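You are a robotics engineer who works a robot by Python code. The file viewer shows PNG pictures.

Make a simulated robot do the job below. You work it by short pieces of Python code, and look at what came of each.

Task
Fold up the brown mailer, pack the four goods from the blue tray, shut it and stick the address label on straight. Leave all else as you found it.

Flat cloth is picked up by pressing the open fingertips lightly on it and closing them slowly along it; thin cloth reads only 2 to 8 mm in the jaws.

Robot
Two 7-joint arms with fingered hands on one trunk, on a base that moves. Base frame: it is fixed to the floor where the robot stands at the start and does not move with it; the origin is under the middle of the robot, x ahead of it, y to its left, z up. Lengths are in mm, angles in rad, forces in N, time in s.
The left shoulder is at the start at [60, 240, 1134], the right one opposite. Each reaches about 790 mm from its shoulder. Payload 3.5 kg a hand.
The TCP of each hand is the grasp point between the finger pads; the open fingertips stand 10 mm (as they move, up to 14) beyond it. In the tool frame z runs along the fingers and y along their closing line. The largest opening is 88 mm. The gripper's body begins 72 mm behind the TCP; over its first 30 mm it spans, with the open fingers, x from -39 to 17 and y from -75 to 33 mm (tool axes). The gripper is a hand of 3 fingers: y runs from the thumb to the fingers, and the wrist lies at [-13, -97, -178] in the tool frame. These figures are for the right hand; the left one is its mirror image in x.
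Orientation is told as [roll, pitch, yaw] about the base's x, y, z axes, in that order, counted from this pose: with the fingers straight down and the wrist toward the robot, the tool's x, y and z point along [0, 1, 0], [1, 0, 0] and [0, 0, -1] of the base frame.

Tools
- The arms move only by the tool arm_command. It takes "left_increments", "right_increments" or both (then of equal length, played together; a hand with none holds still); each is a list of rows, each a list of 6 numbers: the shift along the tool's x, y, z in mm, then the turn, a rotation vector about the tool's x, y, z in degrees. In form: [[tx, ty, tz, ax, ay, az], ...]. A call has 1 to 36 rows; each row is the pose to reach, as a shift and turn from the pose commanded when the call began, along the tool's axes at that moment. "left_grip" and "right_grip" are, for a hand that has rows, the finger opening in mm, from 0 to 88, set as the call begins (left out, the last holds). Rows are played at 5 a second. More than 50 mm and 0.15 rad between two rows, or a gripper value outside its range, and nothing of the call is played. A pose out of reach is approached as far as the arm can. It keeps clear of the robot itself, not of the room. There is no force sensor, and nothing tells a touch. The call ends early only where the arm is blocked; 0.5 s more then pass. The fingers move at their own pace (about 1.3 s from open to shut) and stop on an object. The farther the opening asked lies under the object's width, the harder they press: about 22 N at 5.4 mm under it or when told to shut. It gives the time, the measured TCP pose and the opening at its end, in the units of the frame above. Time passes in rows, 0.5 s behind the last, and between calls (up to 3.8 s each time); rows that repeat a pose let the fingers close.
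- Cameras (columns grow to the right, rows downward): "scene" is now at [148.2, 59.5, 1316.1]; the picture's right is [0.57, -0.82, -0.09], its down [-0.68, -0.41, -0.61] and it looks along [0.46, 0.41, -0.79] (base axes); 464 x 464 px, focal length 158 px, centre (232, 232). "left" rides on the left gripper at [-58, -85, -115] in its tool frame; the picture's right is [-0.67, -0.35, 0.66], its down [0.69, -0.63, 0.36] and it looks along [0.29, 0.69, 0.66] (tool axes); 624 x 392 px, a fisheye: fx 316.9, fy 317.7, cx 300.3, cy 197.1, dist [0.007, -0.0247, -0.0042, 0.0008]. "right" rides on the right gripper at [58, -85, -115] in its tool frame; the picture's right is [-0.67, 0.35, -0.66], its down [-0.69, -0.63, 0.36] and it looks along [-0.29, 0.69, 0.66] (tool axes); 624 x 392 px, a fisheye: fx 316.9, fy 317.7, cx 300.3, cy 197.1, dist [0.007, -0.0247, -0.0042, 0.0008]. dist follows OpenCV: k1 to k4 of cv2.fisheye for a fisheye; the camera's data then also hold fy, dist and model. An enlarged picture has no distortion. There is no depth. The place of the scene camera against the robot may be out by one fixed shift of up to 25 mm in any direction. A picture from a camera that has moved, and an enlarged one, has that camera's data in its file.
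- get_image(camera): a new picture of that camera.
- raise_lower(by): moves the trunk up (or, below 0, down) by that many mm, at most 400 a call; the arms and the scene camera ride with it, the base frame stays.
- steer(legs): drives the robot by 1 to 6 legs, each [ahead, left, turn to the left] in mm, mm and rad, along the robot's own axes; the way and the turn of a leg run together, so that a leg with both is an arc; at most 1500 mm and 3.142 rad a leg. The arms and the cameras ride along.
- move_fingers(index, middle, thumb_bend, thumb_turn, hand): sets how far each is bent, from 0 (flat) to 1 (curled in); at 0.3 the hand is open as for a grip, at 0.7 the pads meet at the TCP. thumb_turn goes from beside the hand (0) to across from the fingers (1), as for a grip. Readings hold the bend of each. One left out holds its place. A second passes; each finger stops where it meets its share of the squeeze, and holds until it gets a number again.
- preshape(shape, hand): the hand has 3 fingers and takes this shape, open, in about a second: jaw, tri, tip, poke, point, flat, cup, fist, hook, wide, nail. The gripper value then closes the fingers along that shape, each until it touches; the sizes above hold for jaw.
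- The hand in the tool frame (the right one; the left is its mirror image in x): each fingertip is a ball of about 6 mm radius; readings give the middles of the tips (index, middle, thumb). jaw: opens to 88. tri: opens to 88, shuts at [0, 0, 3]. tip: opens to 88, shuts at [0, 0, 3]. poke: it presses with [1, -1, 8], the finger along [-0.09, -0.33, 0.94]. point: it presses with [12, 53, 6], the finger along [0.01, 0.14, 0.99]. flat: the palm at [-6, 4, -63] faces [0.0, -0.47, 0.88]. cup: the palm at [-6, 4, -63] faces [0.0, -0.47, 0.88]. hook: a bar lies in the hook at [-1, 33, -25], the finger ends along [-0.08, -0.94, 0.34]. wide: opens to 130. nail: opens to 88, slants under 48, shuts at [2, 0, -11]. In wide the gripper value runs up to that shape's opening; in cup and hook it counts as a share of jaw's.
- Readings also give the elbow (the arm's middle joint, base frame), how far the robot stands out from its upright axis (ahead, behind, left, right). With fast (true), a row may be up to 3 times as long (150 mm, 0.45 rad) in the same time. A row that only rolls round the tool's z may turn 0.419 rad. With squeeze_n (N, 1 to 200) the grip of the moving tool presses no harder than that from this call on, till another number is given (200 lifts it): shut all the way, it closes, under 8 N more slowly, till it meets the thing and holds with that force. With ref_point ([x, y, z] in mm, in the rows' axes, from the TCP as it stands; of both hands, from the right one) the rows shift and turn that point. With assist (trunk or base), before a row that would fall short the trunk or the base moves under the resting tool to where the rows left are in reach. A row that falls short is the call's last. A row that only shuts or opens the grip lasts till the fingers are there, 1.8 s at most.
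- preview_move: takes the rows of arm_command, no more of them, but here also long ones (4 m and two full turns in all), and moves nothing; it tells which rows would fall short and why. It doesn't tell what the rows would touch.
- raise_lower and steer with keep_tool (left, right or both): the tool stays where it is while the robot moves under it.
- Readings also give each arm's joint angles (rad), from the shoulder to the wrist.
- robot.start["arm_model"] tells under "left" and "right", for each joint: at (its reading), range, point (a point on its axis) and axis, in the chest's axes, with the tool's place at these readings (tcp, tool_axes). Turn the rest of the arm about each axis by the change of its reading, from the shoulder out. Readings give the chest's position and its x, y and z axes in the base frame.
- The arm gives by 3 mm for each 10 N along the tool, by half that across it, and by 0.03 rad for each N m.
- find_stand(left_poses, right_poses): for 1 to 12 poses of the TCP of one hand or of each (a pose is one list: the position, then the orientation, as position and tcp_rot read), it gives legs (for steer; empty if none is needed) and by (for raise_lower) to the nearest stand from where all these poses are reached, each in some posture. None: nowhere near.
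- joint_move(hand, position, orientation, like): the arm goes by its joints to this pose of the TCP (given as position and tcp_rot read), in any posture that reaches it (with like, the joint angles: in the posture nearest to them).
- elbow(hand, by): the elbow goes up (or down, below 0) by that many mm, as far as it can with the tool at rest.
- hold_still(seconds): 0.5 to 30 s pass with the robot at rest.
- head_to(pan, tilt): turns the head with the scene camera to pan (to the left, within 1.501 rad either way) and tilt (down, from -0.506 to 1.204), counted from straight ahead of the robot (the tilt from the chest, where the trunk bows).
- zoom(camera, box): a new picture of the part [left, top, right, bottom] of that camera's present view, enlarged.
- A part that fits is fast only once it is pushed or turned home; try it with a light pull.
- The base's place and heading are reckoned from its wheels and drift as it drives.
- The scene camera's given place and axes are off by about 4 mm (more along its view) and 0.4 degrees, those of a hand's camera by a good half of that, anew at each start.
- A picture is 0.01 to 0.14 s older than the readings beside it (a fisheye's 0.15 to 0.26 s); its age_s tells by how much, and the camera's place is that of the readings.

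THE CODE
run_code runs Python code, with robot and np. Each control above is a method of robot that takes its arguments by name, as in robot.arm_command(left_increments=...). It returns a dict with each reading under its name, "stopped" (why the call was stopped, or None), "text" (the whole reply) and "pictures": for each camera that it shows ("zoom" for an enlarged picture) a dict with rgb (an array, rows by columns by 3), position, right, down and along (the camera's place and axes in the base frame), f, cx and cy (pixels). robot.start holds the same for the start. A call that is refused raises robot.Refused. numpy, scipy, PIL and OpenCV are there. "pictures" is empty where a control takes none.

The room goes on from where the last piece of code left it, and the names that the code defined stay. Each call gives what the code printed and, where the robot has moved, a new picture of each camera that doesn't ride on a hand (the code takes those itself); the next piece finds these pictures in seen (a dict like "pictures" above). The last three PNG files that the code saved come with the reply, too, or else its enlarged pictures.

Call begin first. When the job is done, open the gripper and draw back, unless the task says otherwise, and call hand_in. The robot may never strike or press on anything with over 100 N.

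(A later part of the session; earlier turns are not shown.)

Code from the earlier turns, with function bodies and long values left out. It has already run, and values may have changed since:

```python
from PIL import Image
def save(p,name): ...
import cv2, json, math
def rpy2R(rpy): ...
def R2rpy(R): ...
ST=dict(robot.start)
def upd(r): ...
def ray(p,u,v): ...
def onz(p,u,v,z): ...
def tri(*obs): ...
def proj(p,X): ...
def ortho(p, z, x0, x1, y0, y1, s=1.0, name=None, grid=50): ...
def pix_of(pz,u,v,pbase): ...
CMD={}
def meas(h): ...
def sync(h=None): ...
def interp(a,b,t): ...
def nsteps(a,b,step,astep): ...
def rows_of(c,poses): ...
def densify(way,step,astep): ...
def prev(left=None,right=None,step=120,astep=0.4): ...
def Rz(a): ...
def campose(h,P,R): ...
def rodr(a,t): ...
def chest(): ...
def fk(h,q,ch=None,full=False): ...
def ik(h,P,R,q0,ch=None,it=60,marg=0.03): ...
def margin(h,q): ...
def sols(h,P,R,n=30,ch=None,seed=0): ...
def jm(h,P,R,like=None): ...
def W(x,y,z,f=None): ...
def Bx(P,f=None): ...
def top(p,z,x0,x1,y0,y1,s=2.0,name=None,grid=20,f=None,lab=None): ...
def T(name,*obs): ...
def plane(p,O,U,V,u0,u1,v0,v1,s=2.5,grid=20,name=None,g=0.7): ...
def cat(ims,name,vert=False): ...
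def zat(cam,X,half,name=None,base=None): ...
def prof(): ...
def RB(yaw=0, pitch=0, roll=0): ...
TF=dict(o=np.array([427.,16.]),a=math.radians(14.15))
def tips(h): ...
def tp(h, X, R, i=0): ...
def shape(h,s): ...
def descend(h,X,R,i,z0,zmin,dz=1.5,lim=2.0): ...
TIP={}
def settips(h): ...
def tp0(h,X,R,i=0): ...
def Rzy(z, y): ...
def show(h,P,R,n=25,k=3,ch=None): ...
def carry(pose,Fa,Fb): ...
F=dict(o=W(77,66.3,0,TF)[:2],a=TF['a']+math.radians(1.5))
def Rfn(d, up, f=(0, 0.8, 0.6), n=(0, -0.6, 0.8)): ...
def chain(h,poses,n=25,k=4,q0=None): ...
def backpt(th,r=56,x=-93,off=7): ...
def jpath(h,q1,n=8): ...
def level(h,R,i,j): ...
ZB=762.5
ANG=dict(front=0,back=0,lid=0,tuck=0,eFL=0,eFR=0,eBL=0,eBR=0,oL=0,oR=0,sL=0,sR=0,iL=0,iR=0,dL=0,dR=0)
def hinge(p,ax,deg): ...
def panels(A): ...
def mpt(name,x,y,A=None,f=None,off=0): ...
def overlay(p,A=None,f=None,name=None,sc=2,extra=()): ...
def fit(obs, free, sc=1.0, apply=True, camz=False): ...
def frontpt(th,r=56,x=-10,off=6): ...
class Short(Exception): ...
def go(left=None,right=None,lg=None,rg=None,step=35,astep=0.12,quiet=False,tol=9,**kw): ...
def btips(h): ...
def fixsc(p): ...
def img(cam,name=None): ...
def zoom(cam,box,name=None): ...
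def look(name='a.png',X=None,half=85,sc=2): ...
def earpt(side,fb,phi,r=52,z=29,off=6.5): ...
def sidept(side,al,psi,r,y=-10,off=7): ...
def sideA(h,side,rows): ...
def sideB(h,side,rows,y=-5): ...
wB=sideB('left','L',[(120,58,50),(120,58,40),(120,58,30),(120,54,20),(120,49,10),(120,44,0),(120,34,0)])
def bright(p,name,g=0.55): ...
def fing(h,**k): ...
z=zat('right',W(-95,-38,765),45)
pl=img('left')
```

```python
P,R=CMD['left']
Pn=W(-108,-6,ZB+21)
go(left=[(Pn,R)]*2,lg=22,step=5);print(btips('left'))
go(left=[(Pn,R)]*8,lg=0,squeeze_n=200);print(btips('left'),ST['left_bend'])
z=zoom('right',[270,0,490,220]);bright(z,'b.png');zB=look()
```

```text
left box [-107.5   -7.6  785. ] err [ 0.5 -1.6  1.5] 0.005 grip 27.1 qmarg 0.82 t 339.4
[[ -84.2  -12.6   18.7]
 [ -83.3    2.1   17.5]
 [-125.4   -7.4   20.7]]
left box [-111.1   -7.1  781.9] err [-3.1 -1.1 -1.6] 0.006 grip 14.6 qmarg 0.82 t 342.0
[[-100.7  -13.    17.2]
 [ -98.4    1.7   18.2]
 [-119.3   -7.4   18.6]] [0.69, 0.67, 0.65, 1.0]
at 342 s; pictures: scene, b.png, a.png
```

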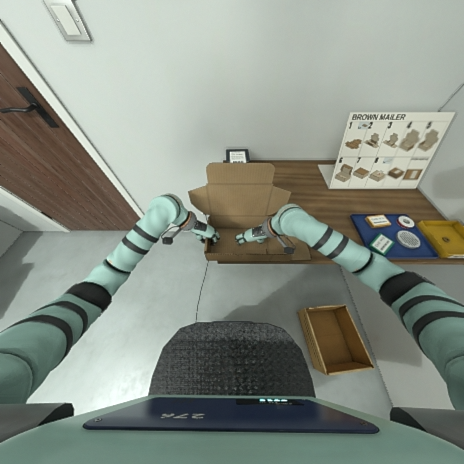

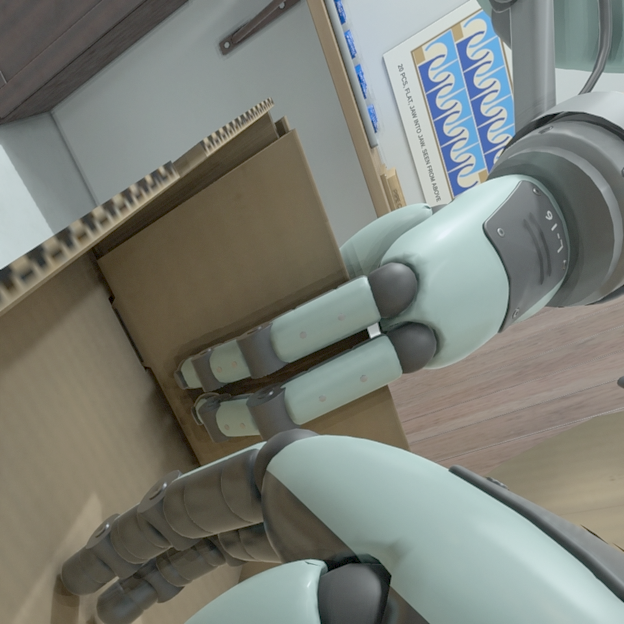

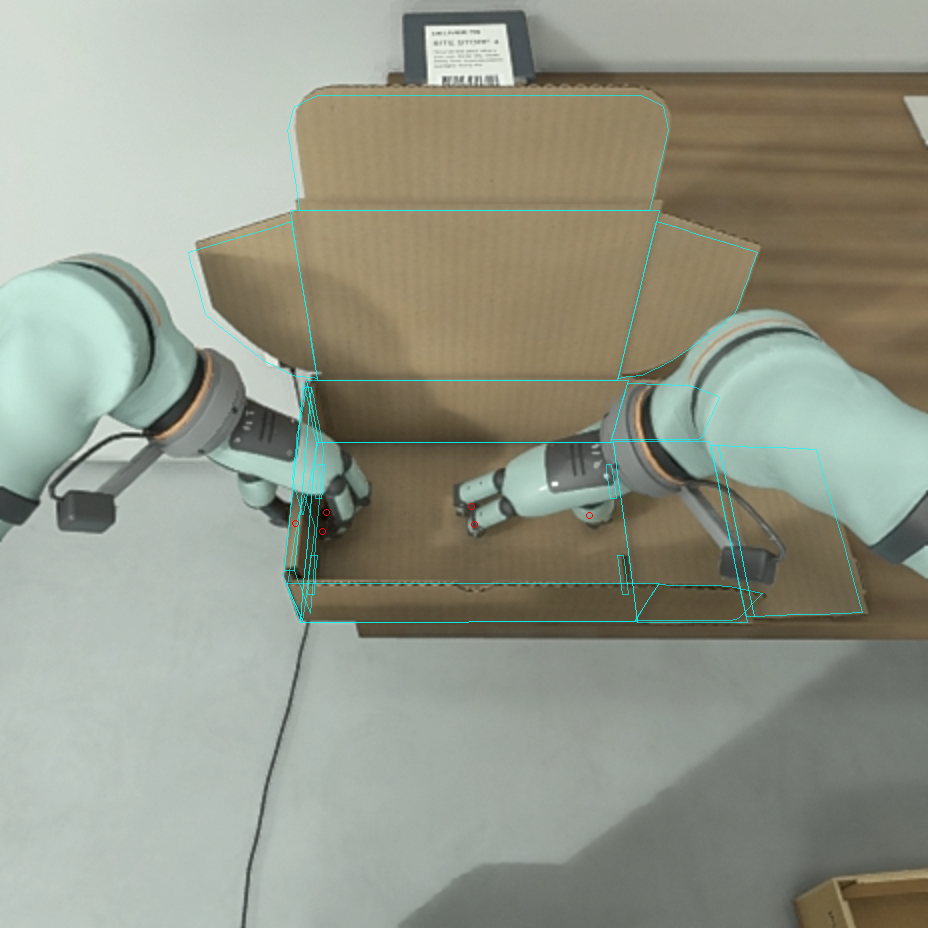

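```python
z=zat('right',W(-105,-38,765),45);bright(z,'c.png',0.5)
Pn=W(-110,-6,ZB+21)
go(left=[(Pn,R)]*4,lg=45)
go(left=[(W(-110,-10,ZB+110),R),(W(-200,-20,ZB+120),R)],step=20)
upd(robot.hold_still(seconds=1.0))
z=zoom('right',[270,0,490,220]);bright(z,'b.png');zB=look()
```

```text
left box [-108.5   -6.8  783.6] err [ 1.5 -0.8  0.1] 0.005 grip 40.0 qmarg 0.82 t 343.3
left box [-199.1  -21.9  883.9] err [ 0.9 -1.9  1.4] 0.004 grip 44.9 qmarg 0.6 t 345.6
at 347 s; pictures: scene, c.png, b.png, a.png
```

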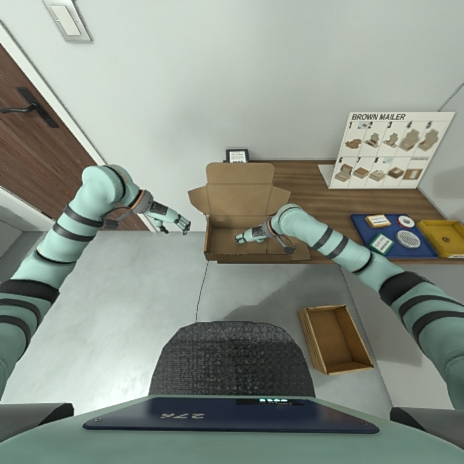

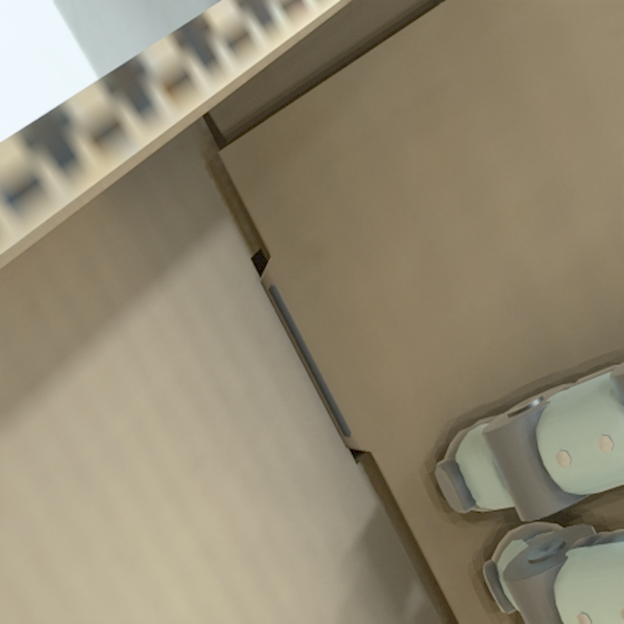

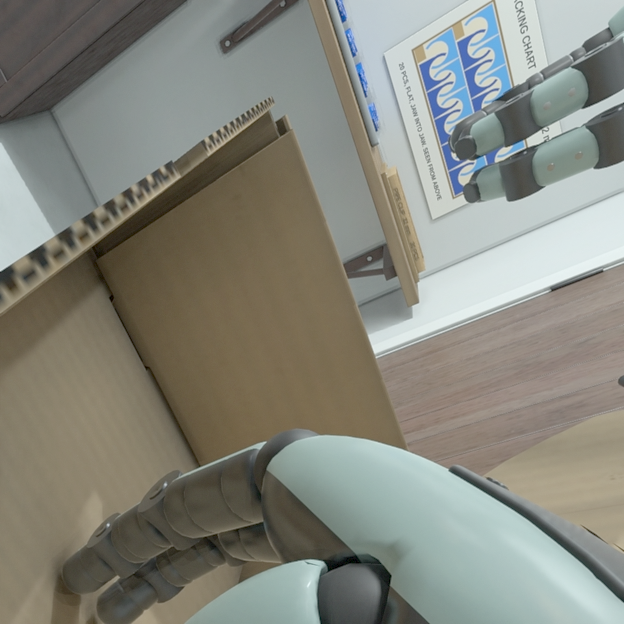

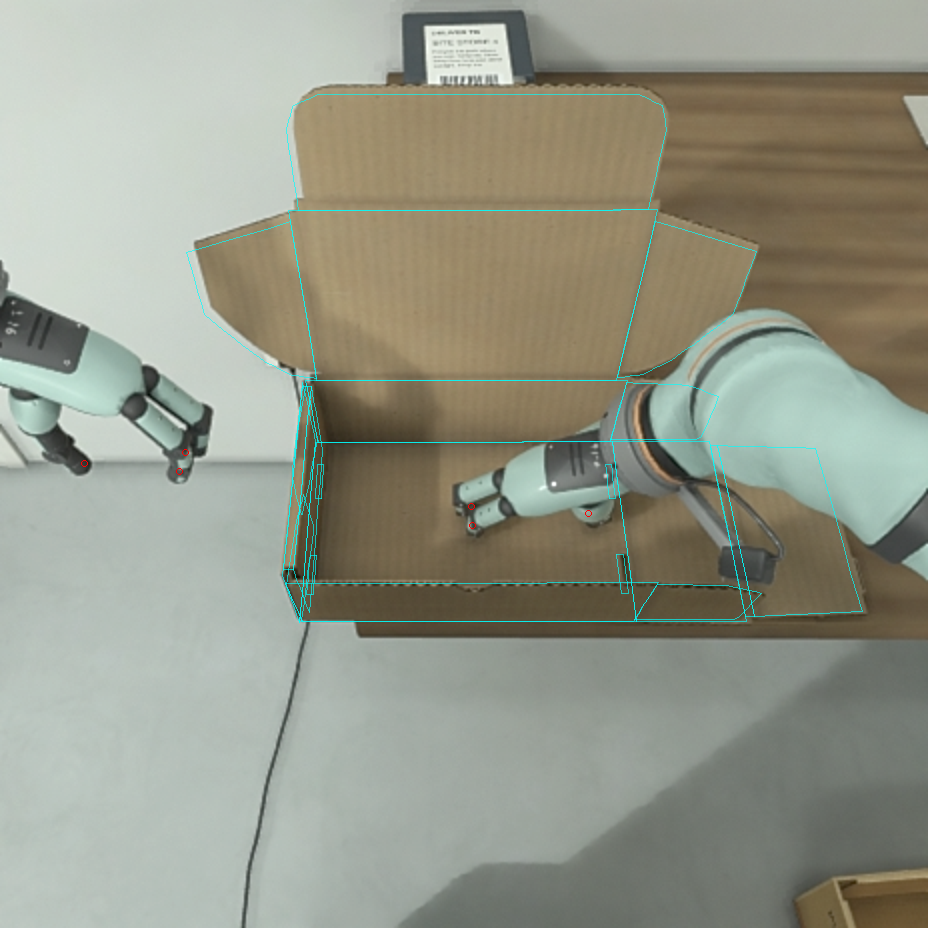

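```python
RL=RB(-90,0)
go(left=[(W(-110,0,ZB+110),RL),(W(-110,0,ZB+40),RL)],lg=40,step=20)
go(left=[CMD['left']]*6,lg=0,squeeze_n=15)
go(right=[(CMD['right'][0]+[0,0,25],None),(W(70,-10,ZB+130),None),(W(230,-40,ZB+150),RB(70,0))],step=25)
F2=dict(o=W(135,74,0,TF)[:2],a=TF['a']-math.radians(17))
g=CMD['left']
go(left=carry(g,F,F2),step=6,astep=0.03)
F.update(F2)
go(left=[CMD['left']]*3,lg=45,squeeze_n=200)
go(left=(CMD['left'][0]+[0,0,75],None),step=20)
zB=look(half=95);pr=img('right');overlay(pr,name='b.png',sc=1.5)
```

```text
left box [-108.8   -0.8  802.2] err [ 1.2 -0.8 -0.3] 0.005 grip 39.9 qmarg 0.81 t 348.9
left box [-108.4   -0.5  802.4] err [ 1.6 -0.5 -0.1] 0.005 grip 5.3 qmarg 0.81 t 351.6
right box [230.8 -38.9 911.8] err [ 0.8  1.1 -0.7] 0.003 grip 68.2 qmarg 0.44 t 355.3
left box [-46.   33.4 802.2] err [ 2.5 -1.4 -0.3] 0.007 grip 3.8 qmarg 0.72 t 358.8
left box [-109.3   -1.4  801.4] err [ 0.7 -1.4 -1.1] 0.006 grip 43.9 qmarg 0.72 t 360.7
left box [-109.5   -0.5  877.9] err [ 0.5 -0.5  0.4] 0.006 grip 43.9 qmarg 0.81 t 362.0
at 362 s; pictures: scene, a.png, b.png
```

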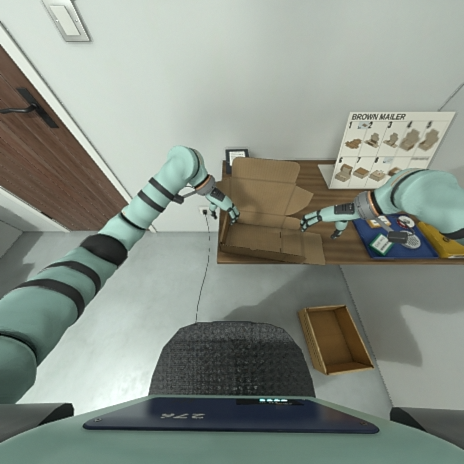

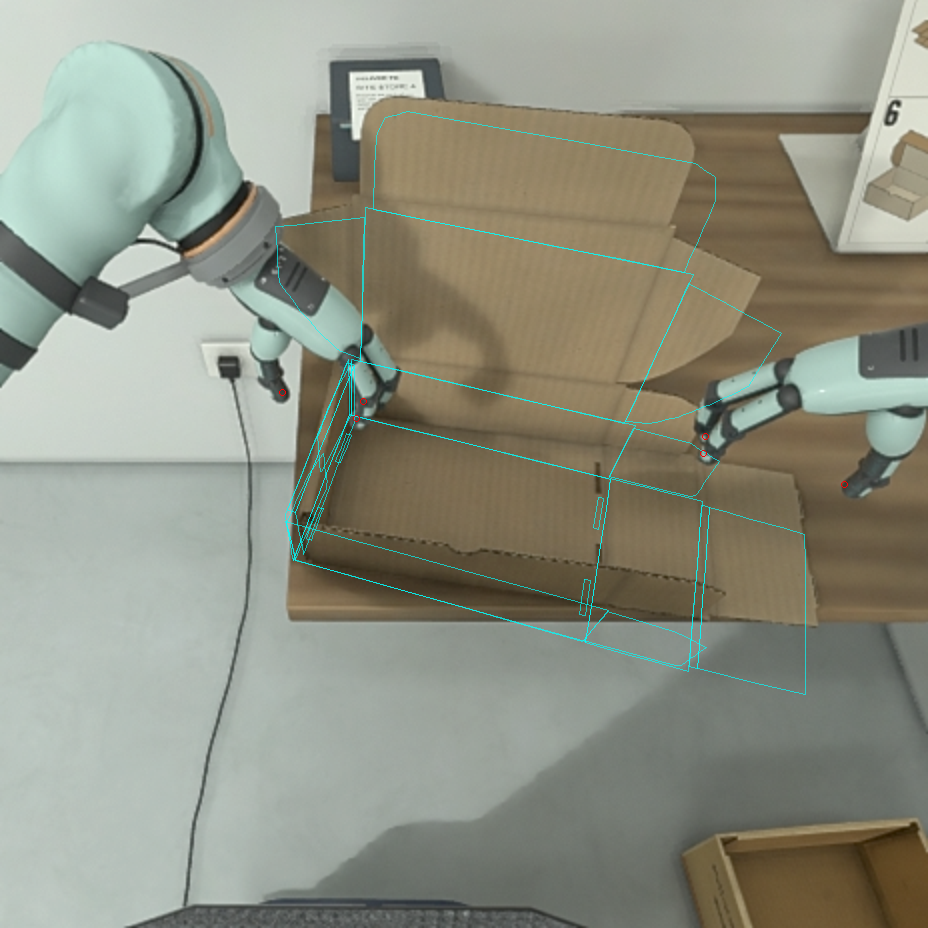

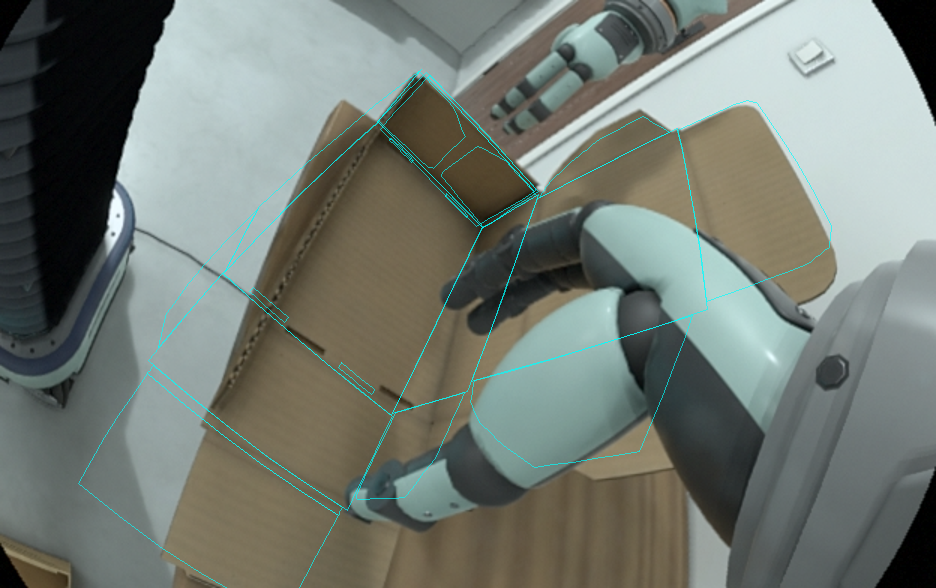

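```python
obs=[(zB,'iR',266,66,796,476),(zB,'iR',266,-66,817,626),(zB,'base',107.5,37.7,598,477),(zB,'lid',103.5,285.5,676,227),(zB,'dR',167.5,256,760,278),(zB,'back',103.5,145.5,620,383),(zB,'front',0,-145,464,547),(zB,'eFR',179,-127,725,594),(zB,'front',-111,-145,300,526)]
fit(obs,['x','y','a','back','front'],2)
RL=RB(-90,0)
go(left=[(W(-110,0,ZB+110),RL),(W(-110,0,ZB+40),RL)],step=20)
go(left=[CMD['left']]*6,lg=0,squeeze_n=200)
F2=dict(o=W(137,58,0,TF)[:2],a=TF['a']-math.radians(22))
g=CMD['left']
go(left=carry(g,F,F2),step=5,astep=0.025)
F.update(F2);F['a']+=math.radians(7)
zB=look(half=95)
```

```text
{'back': np.float64(86.0), 'front': np.float64(83.0)} F in TF [141.6  92.5] -9.46 rms 0.91 
left box [-107.6    0.1  800.7] err [ 2.4  0.1 -1.8] 0.004 grip 43.9 qmarg 0.72 t 363.7
left box [-107.6    0.3  800.8] err [ 2.4  0.3 -1.7] 0.004 grip 1.8 qmarg 0.72 t 366.4
left box [-104.8  -11.9  801.8] err [ 1.4 -1.  -0.7] 0.003 grip 1.4 qmarg 0.71 t 368.5
at 368 s; pictures: scene, a.png
```

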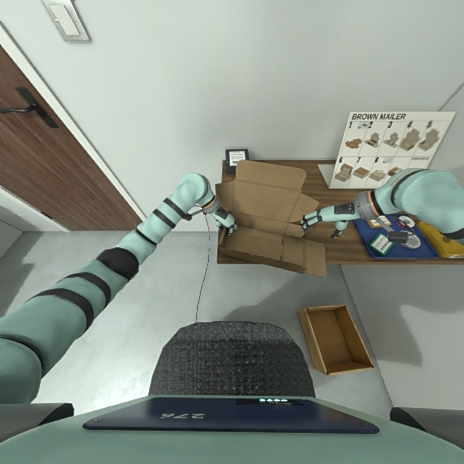

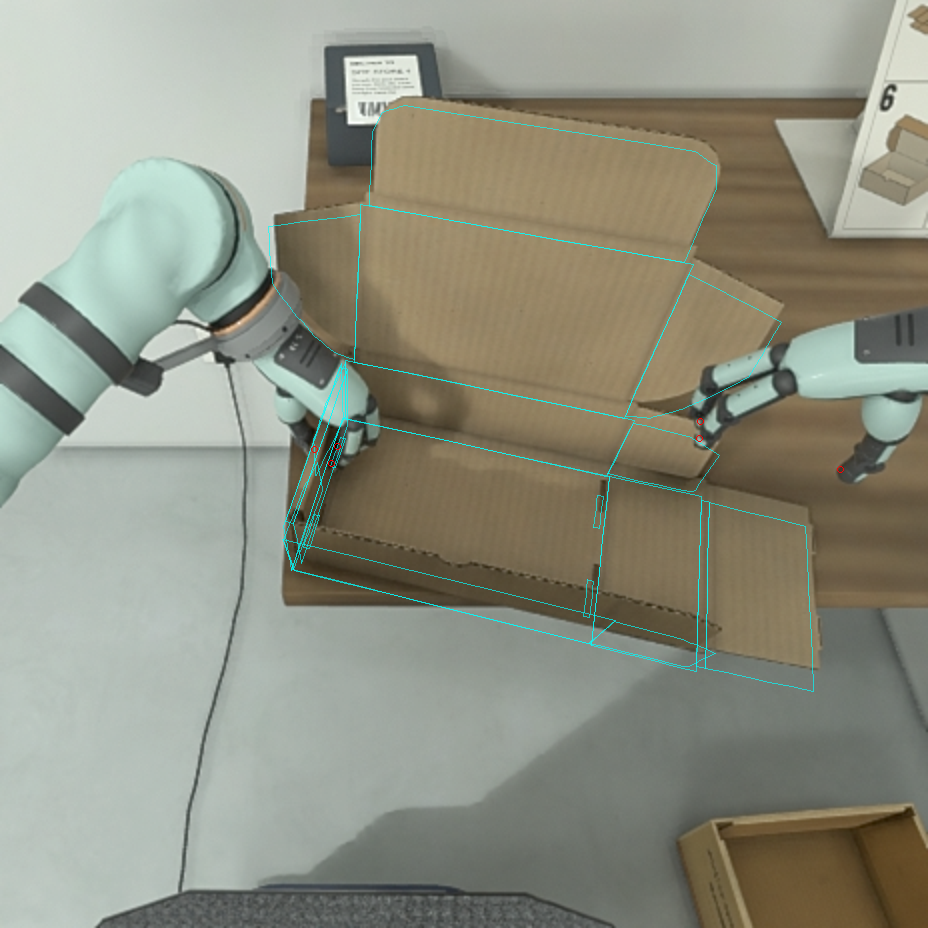

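```python
obs=[(zB,'iR',266,66,809,508),(zB,'iR',266,-66,817,668),(zB,'base',107.5,37.7,602,496),(zB,'lid',103.5,285.5,696,248),(zB,'lid',-103.5,285.5,366,192),(zB,'dR',167.5,256,784,303),(zB,'back',103.5,145.5,631,402),(zB,'front',0,-145,456,558),(zB,'eFR',179,-127,721,629),(zB,'front',-111,-145,296,521)]
fit(obs,['x','y','a','back','front'],2)
go(left=[CMD['left']]*3,lg=45)
go(left=(CMD['left'][0]+[0,0,70],None),step=20)
go(left=(W(-70,-10,ZB+105),RB(-90,0)),lg=70);upd(robot.hold_still(seconds=0.5));settips('left')
RhL=level('left',Rzy([0,math.sin(0.2),-math.cos(0.2)],[1,0,0]),0,2)
go(left=[tp0('left',W(-42,0,ZB+100),RhL,(0,2)),tp0('left',W(-42,0,778),RhL,(0,2))],step=20)
go(left=[tp0('left',W(-42,0,763.5),RhL,(0,2))],step=6);print(btips('left'))
shape('right','point');settips('right');print(TIP['right'])
zB=look(half=95);pl=img('left');overlay(pl,name='b.png',sc=1.5)
```

```text
{'back': np.float64(86.1), 'front': np.float64(84.6)} F in TF [143.4  71. ] -14.22 rms 0.55 
left box [-110.5   -0.2  801.8] err [ 1.5 -1.  -0.7] 0.003 grip 44.1 qmarg 0.71 t 370.4
left box [-111.8   -0.9  871.6] err [ 0.2 -1.7 -0.9] 0.004 grip 44.1 qmarg 0.79 t 371.7
left box [-67.3 -10.3 866.5] err [ 2.7 -0.3 -1. ] 0.002 grip 68.7 qmarg 0.73 t 372.5
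left box [-39.3   1.6 781.5] err [ 2.1 -0.2 -0.4] 0.008 grip 68.8 qmarg 0.62 t 374.8
left box [-38.1  -0.5 771.3] err [ 3.3 -2.3  3.9] 0.013 grip 68.9 qmarg 0.61 t 375.9
[[  2.8  -4.3   4.5]
 [  3.    8.6   9.2]
 [-81.2  -0.1   6.2]]
[[ 11.5  52.8   0.4]
 [ -7.8  -5.2 -48. ]
 [ 14.3  23.8 -22.9]]
at 378 s; pictures: scene, a.png, b.png
```

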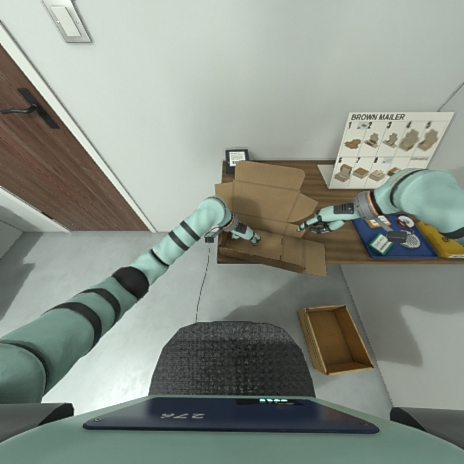

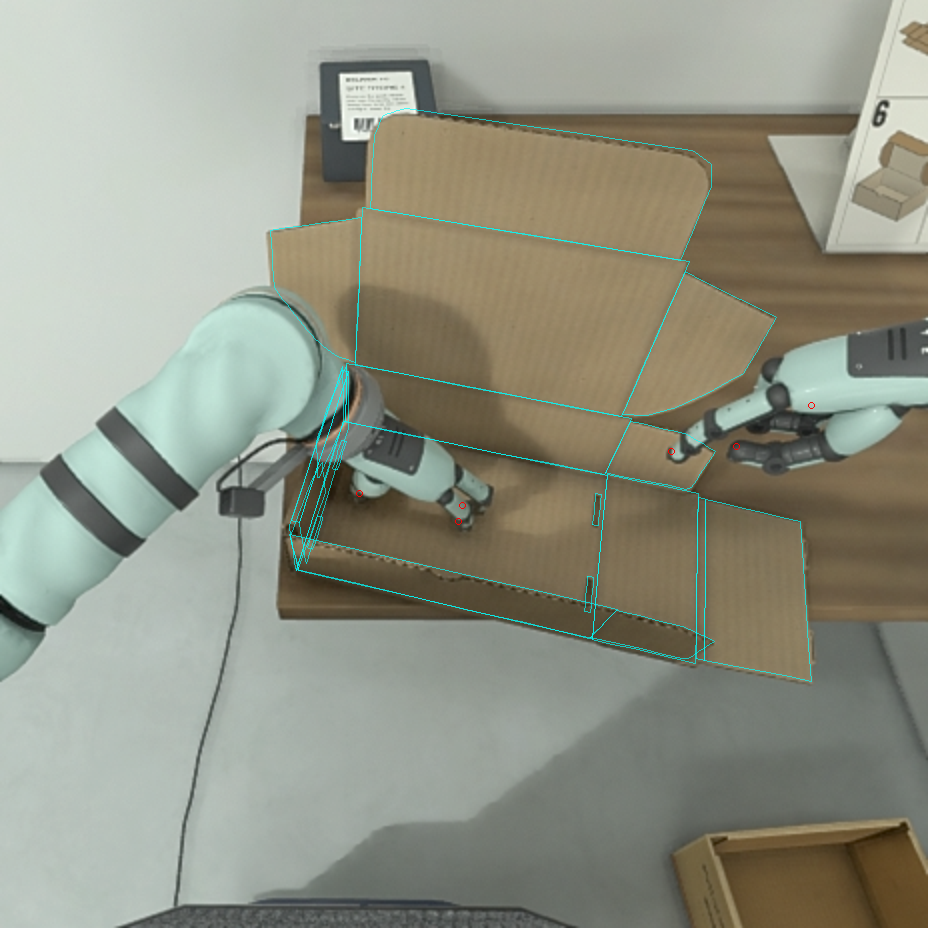

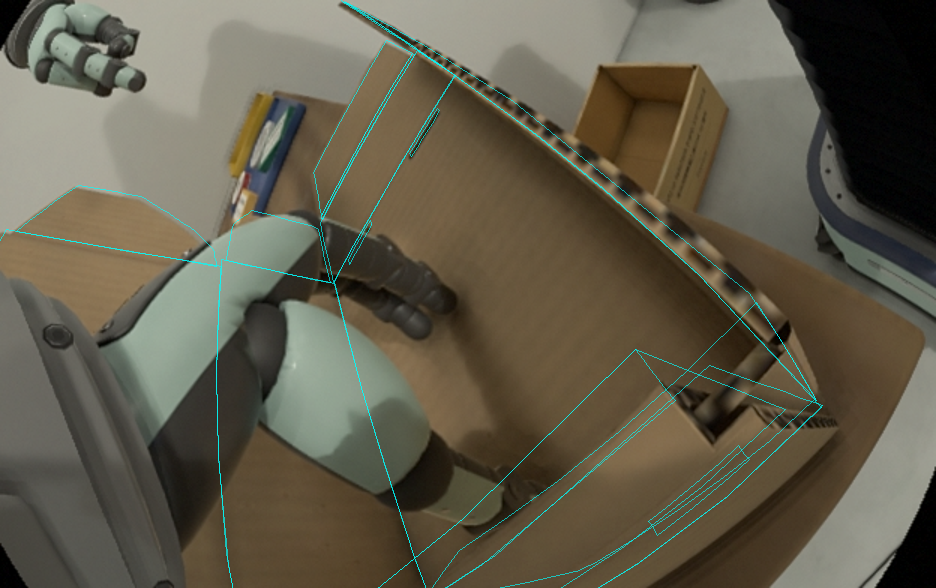

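```python
RpR=RB(88,5)
way=[tp0('right',W(190,-105,870),RpR),tp0('right',earpt('R','F',0,off=30),RpR)]
arc=[tp0('right',earpt('R','F',t),RpR) for t in list(range(0,121,8))+[125]]
prev(right=way+arc[::4],step=60,astep=0.2)
go(right=way,step=25)
go(right=arc,step=8);print(btips('right'))
ANG['eFR']=128;zA=look('b.png',half=95)
go(right=[tp0('right',earpt('R','F',t,off=8),RpR) for t in (115,100,85,70,55)]+[tp0('right',W(200,-35,795),RpR)],step=10)
ANG['eFR']=90;zB=look(half=95)
```

```text
every row is in reach
right fingertips at the last pose, as now bent (base frame): [[635.0, 93.0, 791.0], [699.0, 111.0, 834.0], [665.0, 89.0, 812.0]]
right box [216.2 -91.4 785.2] err [ 0.2  1.4 -2.1] 0.005 grip 0.1 qmarg 0.37 t 381.5
right box [139.2 -15.5 786.4] err [-0.3  1.  -0.9] 0.005 grip 0.1 qmarg 0.57 t 385.6
[[ 86.1 -24.9  28.1]
 [148.8  -8.   71.3]
 [116.9 -28.9  48.8]]
right box [253.4 -24.7 789.4] err [ 0.4  0.7 -1.4] 0.006 grip 0.1 qmarg 0.63 t 389.2
at 389 s; pictures: scene, b.png, a.png
```

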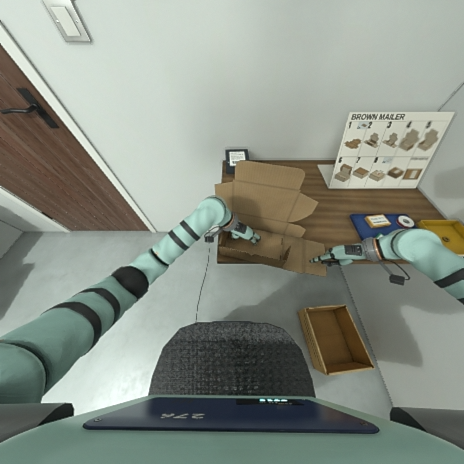

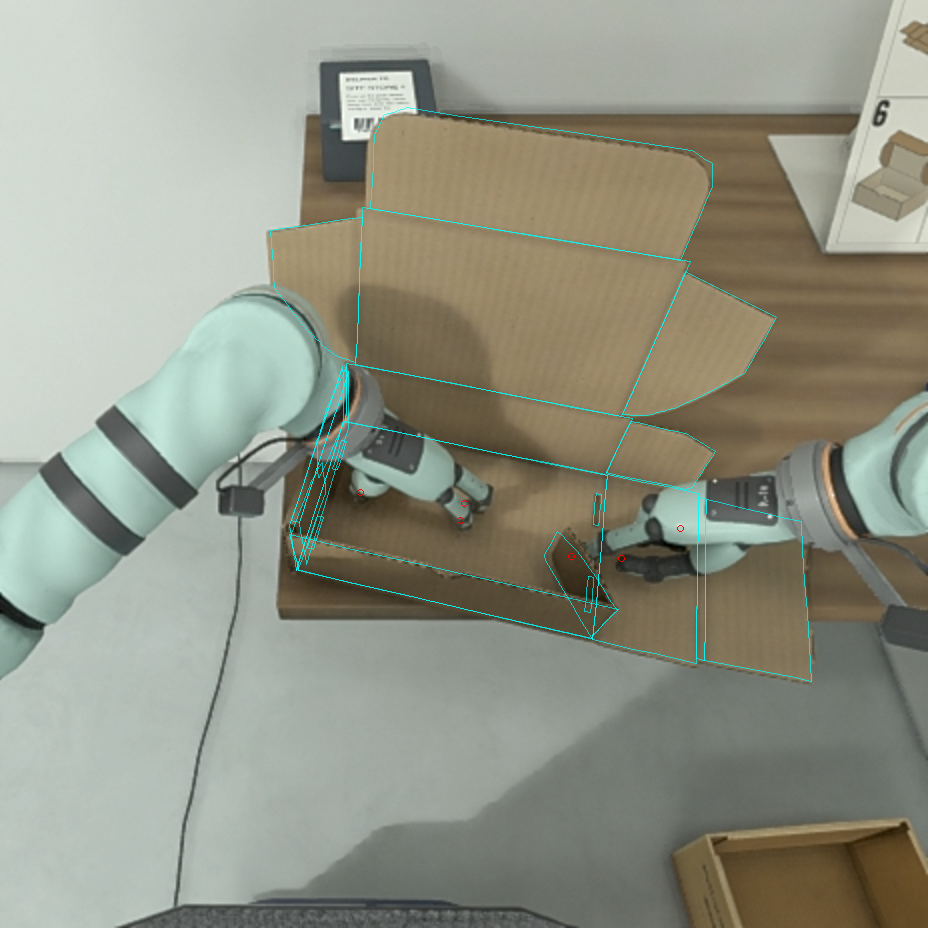

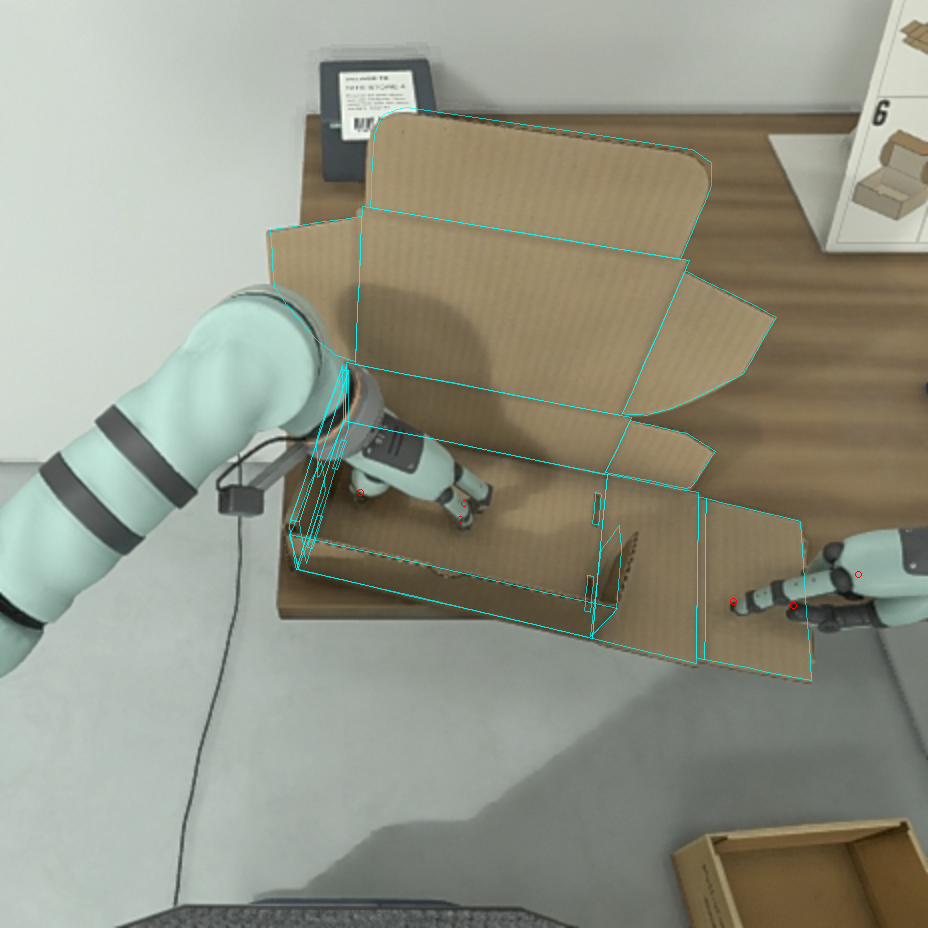

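```python
go(right=[tp0('right',earpt('R','F',65),RpR)],step=20)
go(right=[tp0('right',earpt('R','F',t),RpR) for t in (80,95,110,120,128,133)],step=8)
go(right=[tp0('right',earpt('R','F',t,off=8),RpR) for t in (115,100,85,70,55)]+[tp0('right',W(200,-35,795),RpR)],step=12)
RpR=RB(92,5)
go(right=[tp0('right',W(215,20,797),RpR),tp0('right',W(215,100,797),RpR),tp0('right',earpt('R','B',0,off=24),RpR)],step=25)
go(right=[tp0('right',earpt('R','B',t),RpR) for t in list(range(0,121,8))+[127]],step=8);print(btips('right'))
ANG['eFR']=87;ANG['eBR']=128;zA=look('b.png',half=95)
go(right=[tp0('right',earpt('R','B',t,off=8),RpR) for t in (115,100,85,70,55)]+[tp0('right',W(200,35,797),RpR)],step=10)
ANG['eBR']=88;zB=look(half=95)
```

```text
right box [191.1 -18.2 786.7] err [-0.8  0.2 -0.6] 0.006 grip 0.1 qmarg 0.58 t 390.3
right box [133.8 -20.6 786.8] err [ 0.5 -0.2 -0.5] 0.006 grip 80.5 qmarg 0.55 t 392.7
right box [252.9 -25.8 790.1] err [-0.1 -0.4 -0.7] 0.006 grip 0.0 qmarg 0.63 t 396.1
right box [214.9 111.4 785.9] err [-0.3  1.6 -1.4] 0.003 grip 0.0 qmarg 0.67 t 398.5
right box [137.3  39.7 785.2] err [ 0.2 -0.7 -2.1] 0.003 grip 80.5 qmarg 0.83 t 402.8
[[ 85.3  26.   27.3]
 [146.3  47.9  70.1]
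 [116.1  24.7  47.6]]
right box [253.8  47.5 791.8] err [ 1.6 -0.8 -1. ] 0.001 grip 0.0 qmarg 0.63 t 406.5
at 406 s; pictures: scene, b.png, a.png
```

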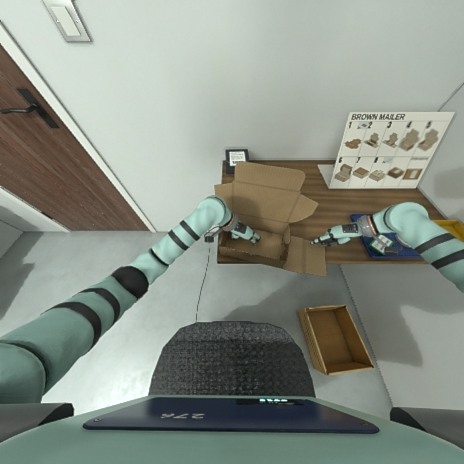

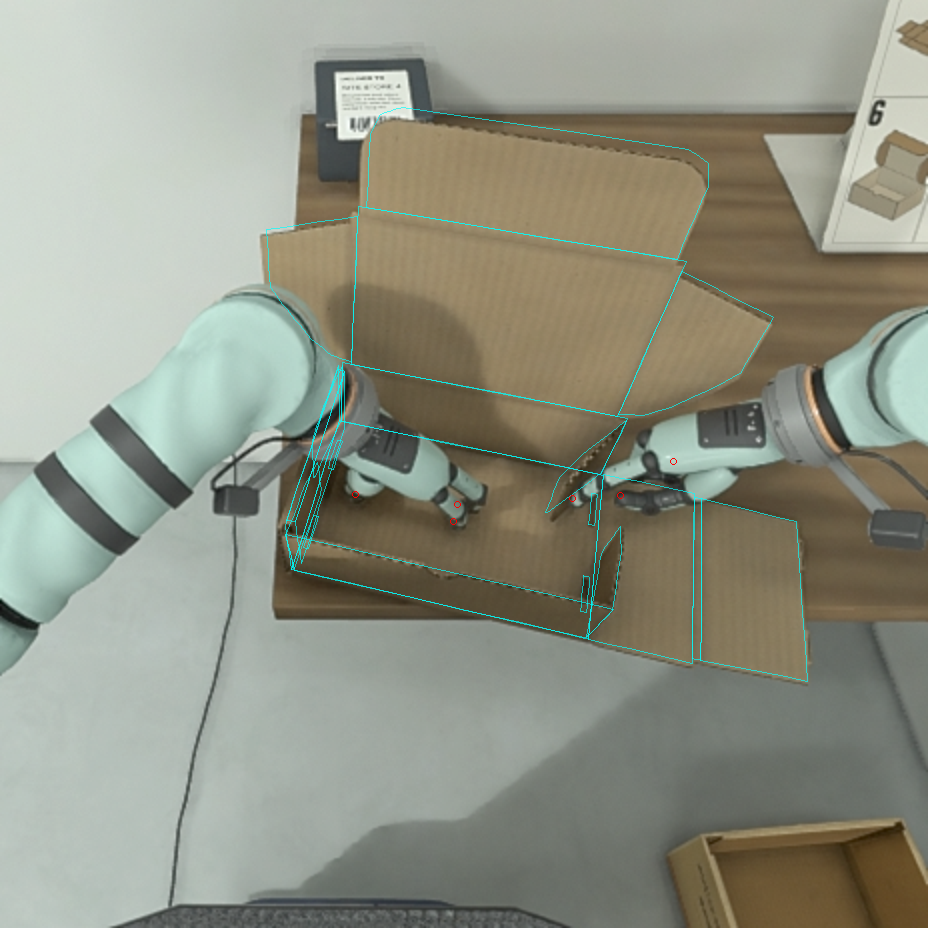

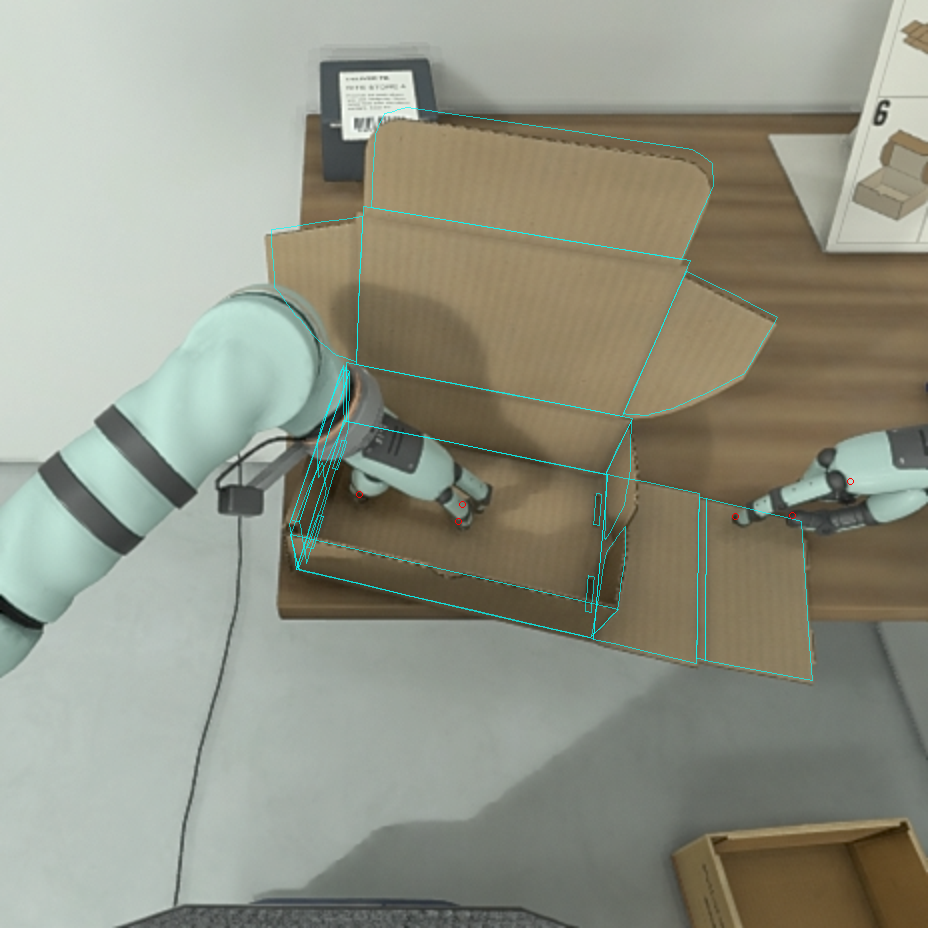

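```python
go(right=[tp0('right',earpt('R','B',65),RpR)],step=20)
go(right=[tp0('right',earpt('R','B',t),RpR) for t in (80,95,110,120,128,135)],step=8)
go(right=[tp0('right',earpt('R','B',t,off=8),RpR) for t in (115,100,85,70,55)]+[tp0('right',W(200,25,800),RpR)],step=12)
go(right=tp0('right',W(270,-70,850),RB(70,20)))
shape('right','jaw')
upd(robot.move_fingers(index=0.25,middle=0.25,thumb_bend=0.7,thumb_turn=1.0,hand='right'));upd(robot.hold_still(seconds=1.0));settips('right');print(TIP['right'])
ANG['back']=87.5;zB=look(half=95)
rowsA=[(0,0,56,-42,60,55),(8,5,57,-42,60,55),(16,10,57,-40,62,55),(25,14,56,-35,65,55),(35,17,55,-28,70,55),(45,20,54,-20,75,52),(55,22,52,-12,80,50),(65,24,50,-5,85,50),(75,26,48,0,90,50),(85,28,46,3,90,50),(90,32,44,3,90,50),(90,45,42,3,90,50)]
wA=sideA('right','R',rowsA)
wB=sideB('right','R',[(120,58,50),(120,58,40),(120,58,30),(120,54,20),(120,49,10),(120,44,0),(120,34,0)])
pre=[tp0('right',W(305,-85,790),RB(60,55),1),tp0('right',W(305,-85,738),RB(60,55),1),tp0('right',W(249,-42,738),RB(60,55),1)]
for P,R in pre+wA[:4]: print([Bx(P+R@t,TF).round() for t in TIP['right']],Bx(P+R@np.array([58,-85,-115.]),TF).round())
chain('right',densify({'right':pre+wA+wB},40,0.12)['right'],q0=ST['right_joint angles'])
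prev(right=pre+wA[::2]+wB[::2],step=100,astep=0.3)
```

```text
right box [190.7  43.1 785.5] err [-0.4  1.6 -1.8] 0.003 grip 0.0 qmarg 0.79 t 407.6
right box [130.7  45.2 786.5] err [-0.3  0.7 -0.8] 0.003 grip 80.7 qmarg 0.84 t 410.1
right box [252.4  38.6 796.6] err [0.2 0.3 0.8] 0.002 grip 80.7 qmarg 0.63 t 413.5
right box [320.7 -76.4 833.9] err [-0.  -0.2  1.6] 0.003 grip 80.7 qmarg 0.47 t 414.8
[[ 5.4 55.4  0.5]
 [-9.3 56.5  2.2]
 [-0.2 -7.3  2.4]]
[array([409., -98., 790.]), array([418., -86., 790.]), array([ 438., -118.,  738.])] [ 498. -258.  741.]
[array([409., -98., 738.]), array([418., -86., 738.]), array([ 438., -118.,  686.])] [ 498. -258.  689.]
[array([366., -43., 738.]), array([374., -31., 738.]), array([394., -63., 686.])] [ 455. -203.  689.]
[array([365., -43., 756.]), array([374., -31., 756.]), array([394., -63., 703.])] [ 454. -203.  707.]
[array([365., -43., 780.]), array([374., -31., 780.]), array([394., -63., 727.])] [ 454. -203.  731.]
[array([361., -40., 804.]), array([370., -28., 804.]), array([391., -59., 751.])] [ 456. -197.  755.]
[array([353., -33., 827.]), array([360., -20., 827.]), array([383., -50., 774.])] [ 455. -184.  778.]
   0.03 [-0.519  0.984  0.305  1.94   2.452 -1.085 -1.175] [ 0.467  0.866 -0.431  1.914  1.736 -1.449 -0.262] [ 522. -407. 1006.]
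every row is in reach
right fingertips at the last pose, as now bent (base frame): [[605.0, 109.0, 798.0], [604.0, 124.0, 796.0], [668.0, 115.0, 796.0]]
at 419 s; pictures: scene, a.png
```

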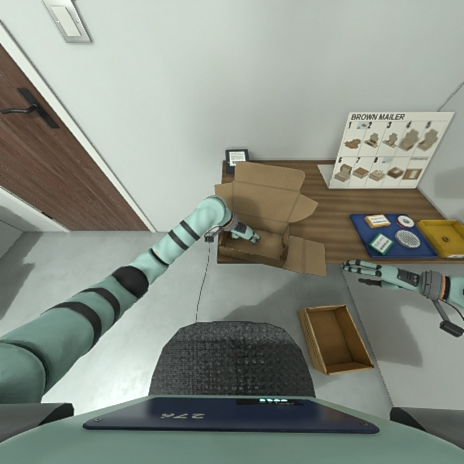

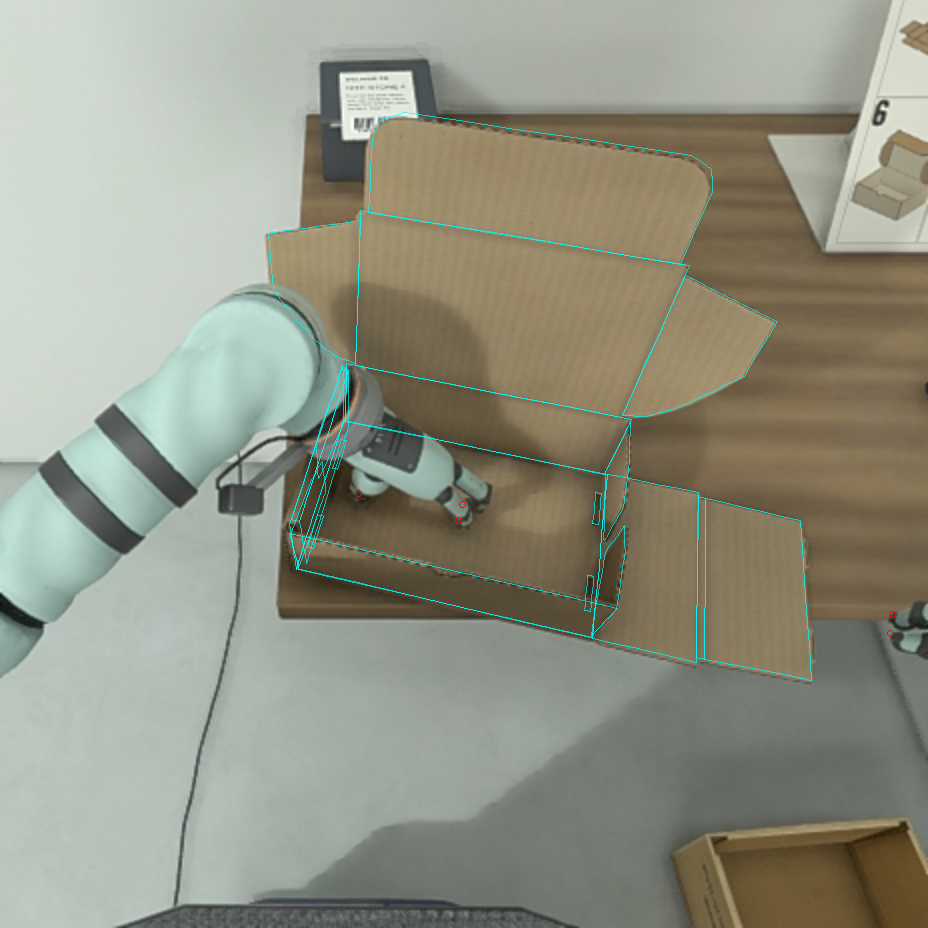

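```python
go(right=pre,step=20);print(ST['right_joint angles'])
go(right=wA[:8],step=9);print(btips('right'))
ANG.update(oR=65,sR=12,iR=12);zB=look(half=95);pl=img('left');overlay(pl,name='b.png',sc=1.5)
```

```text
right box [275.6 -69.  692.1] err [ 1.6 -1.9 -0.9] 0.005 grip 47.2 qmarg 0.26 t 421.7
[-0.15, 0.274, 0.459, 1.285, 2.604, -1.716, -1.464]
right box [191.3 -18.  841.3] err [ 1.  -0.5 -1.7] 0.005 grip 47.0 qmarg 0.31 t 427.0
[[156.2 -21.4 121.5]
 [153.2  -5.  122. ]
 [193.1 -18.5  72.9]]
at 427 s; pictures: scene, a.png, b.png
```

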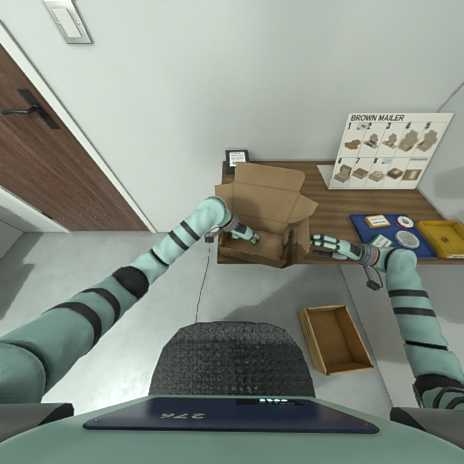

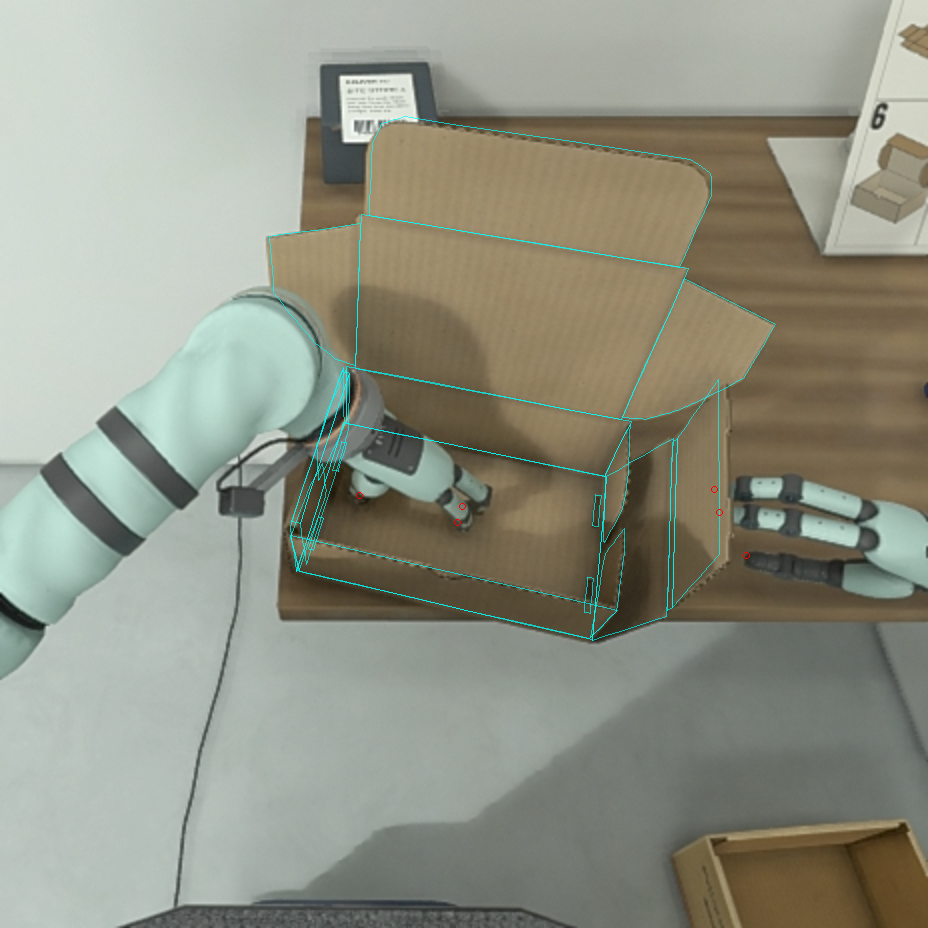

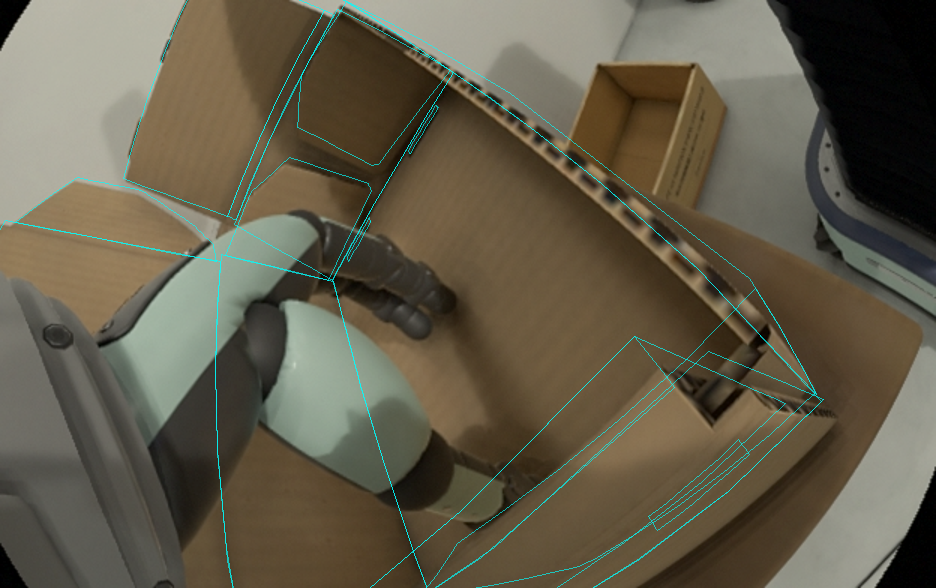

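```python
go(right=wA[8:]+wB[:3],step=7,astep=0.08);print(btips('right'))
ANG.update(oR=90,sR=42,iR=42);zB=look(half=95);z=zoom('left',[130,0,340,210]);bright(z,'b.png');pr=img('right');overlay(pr,name='c.png',sc=1.5)
```

```text
right box [116.   -4.7 825. ] err [ 1.1  0.5 -1.2] 0.007 grip 46.0 qmarg 0.7 t 431.4
[[ 69.1 -11.5  90.2]
 [ 66.4  -1.5  86.4]
 [121.   -5.2  56.8]]
at 431 s; pictures: scene, a.png, b.png, c.png
```

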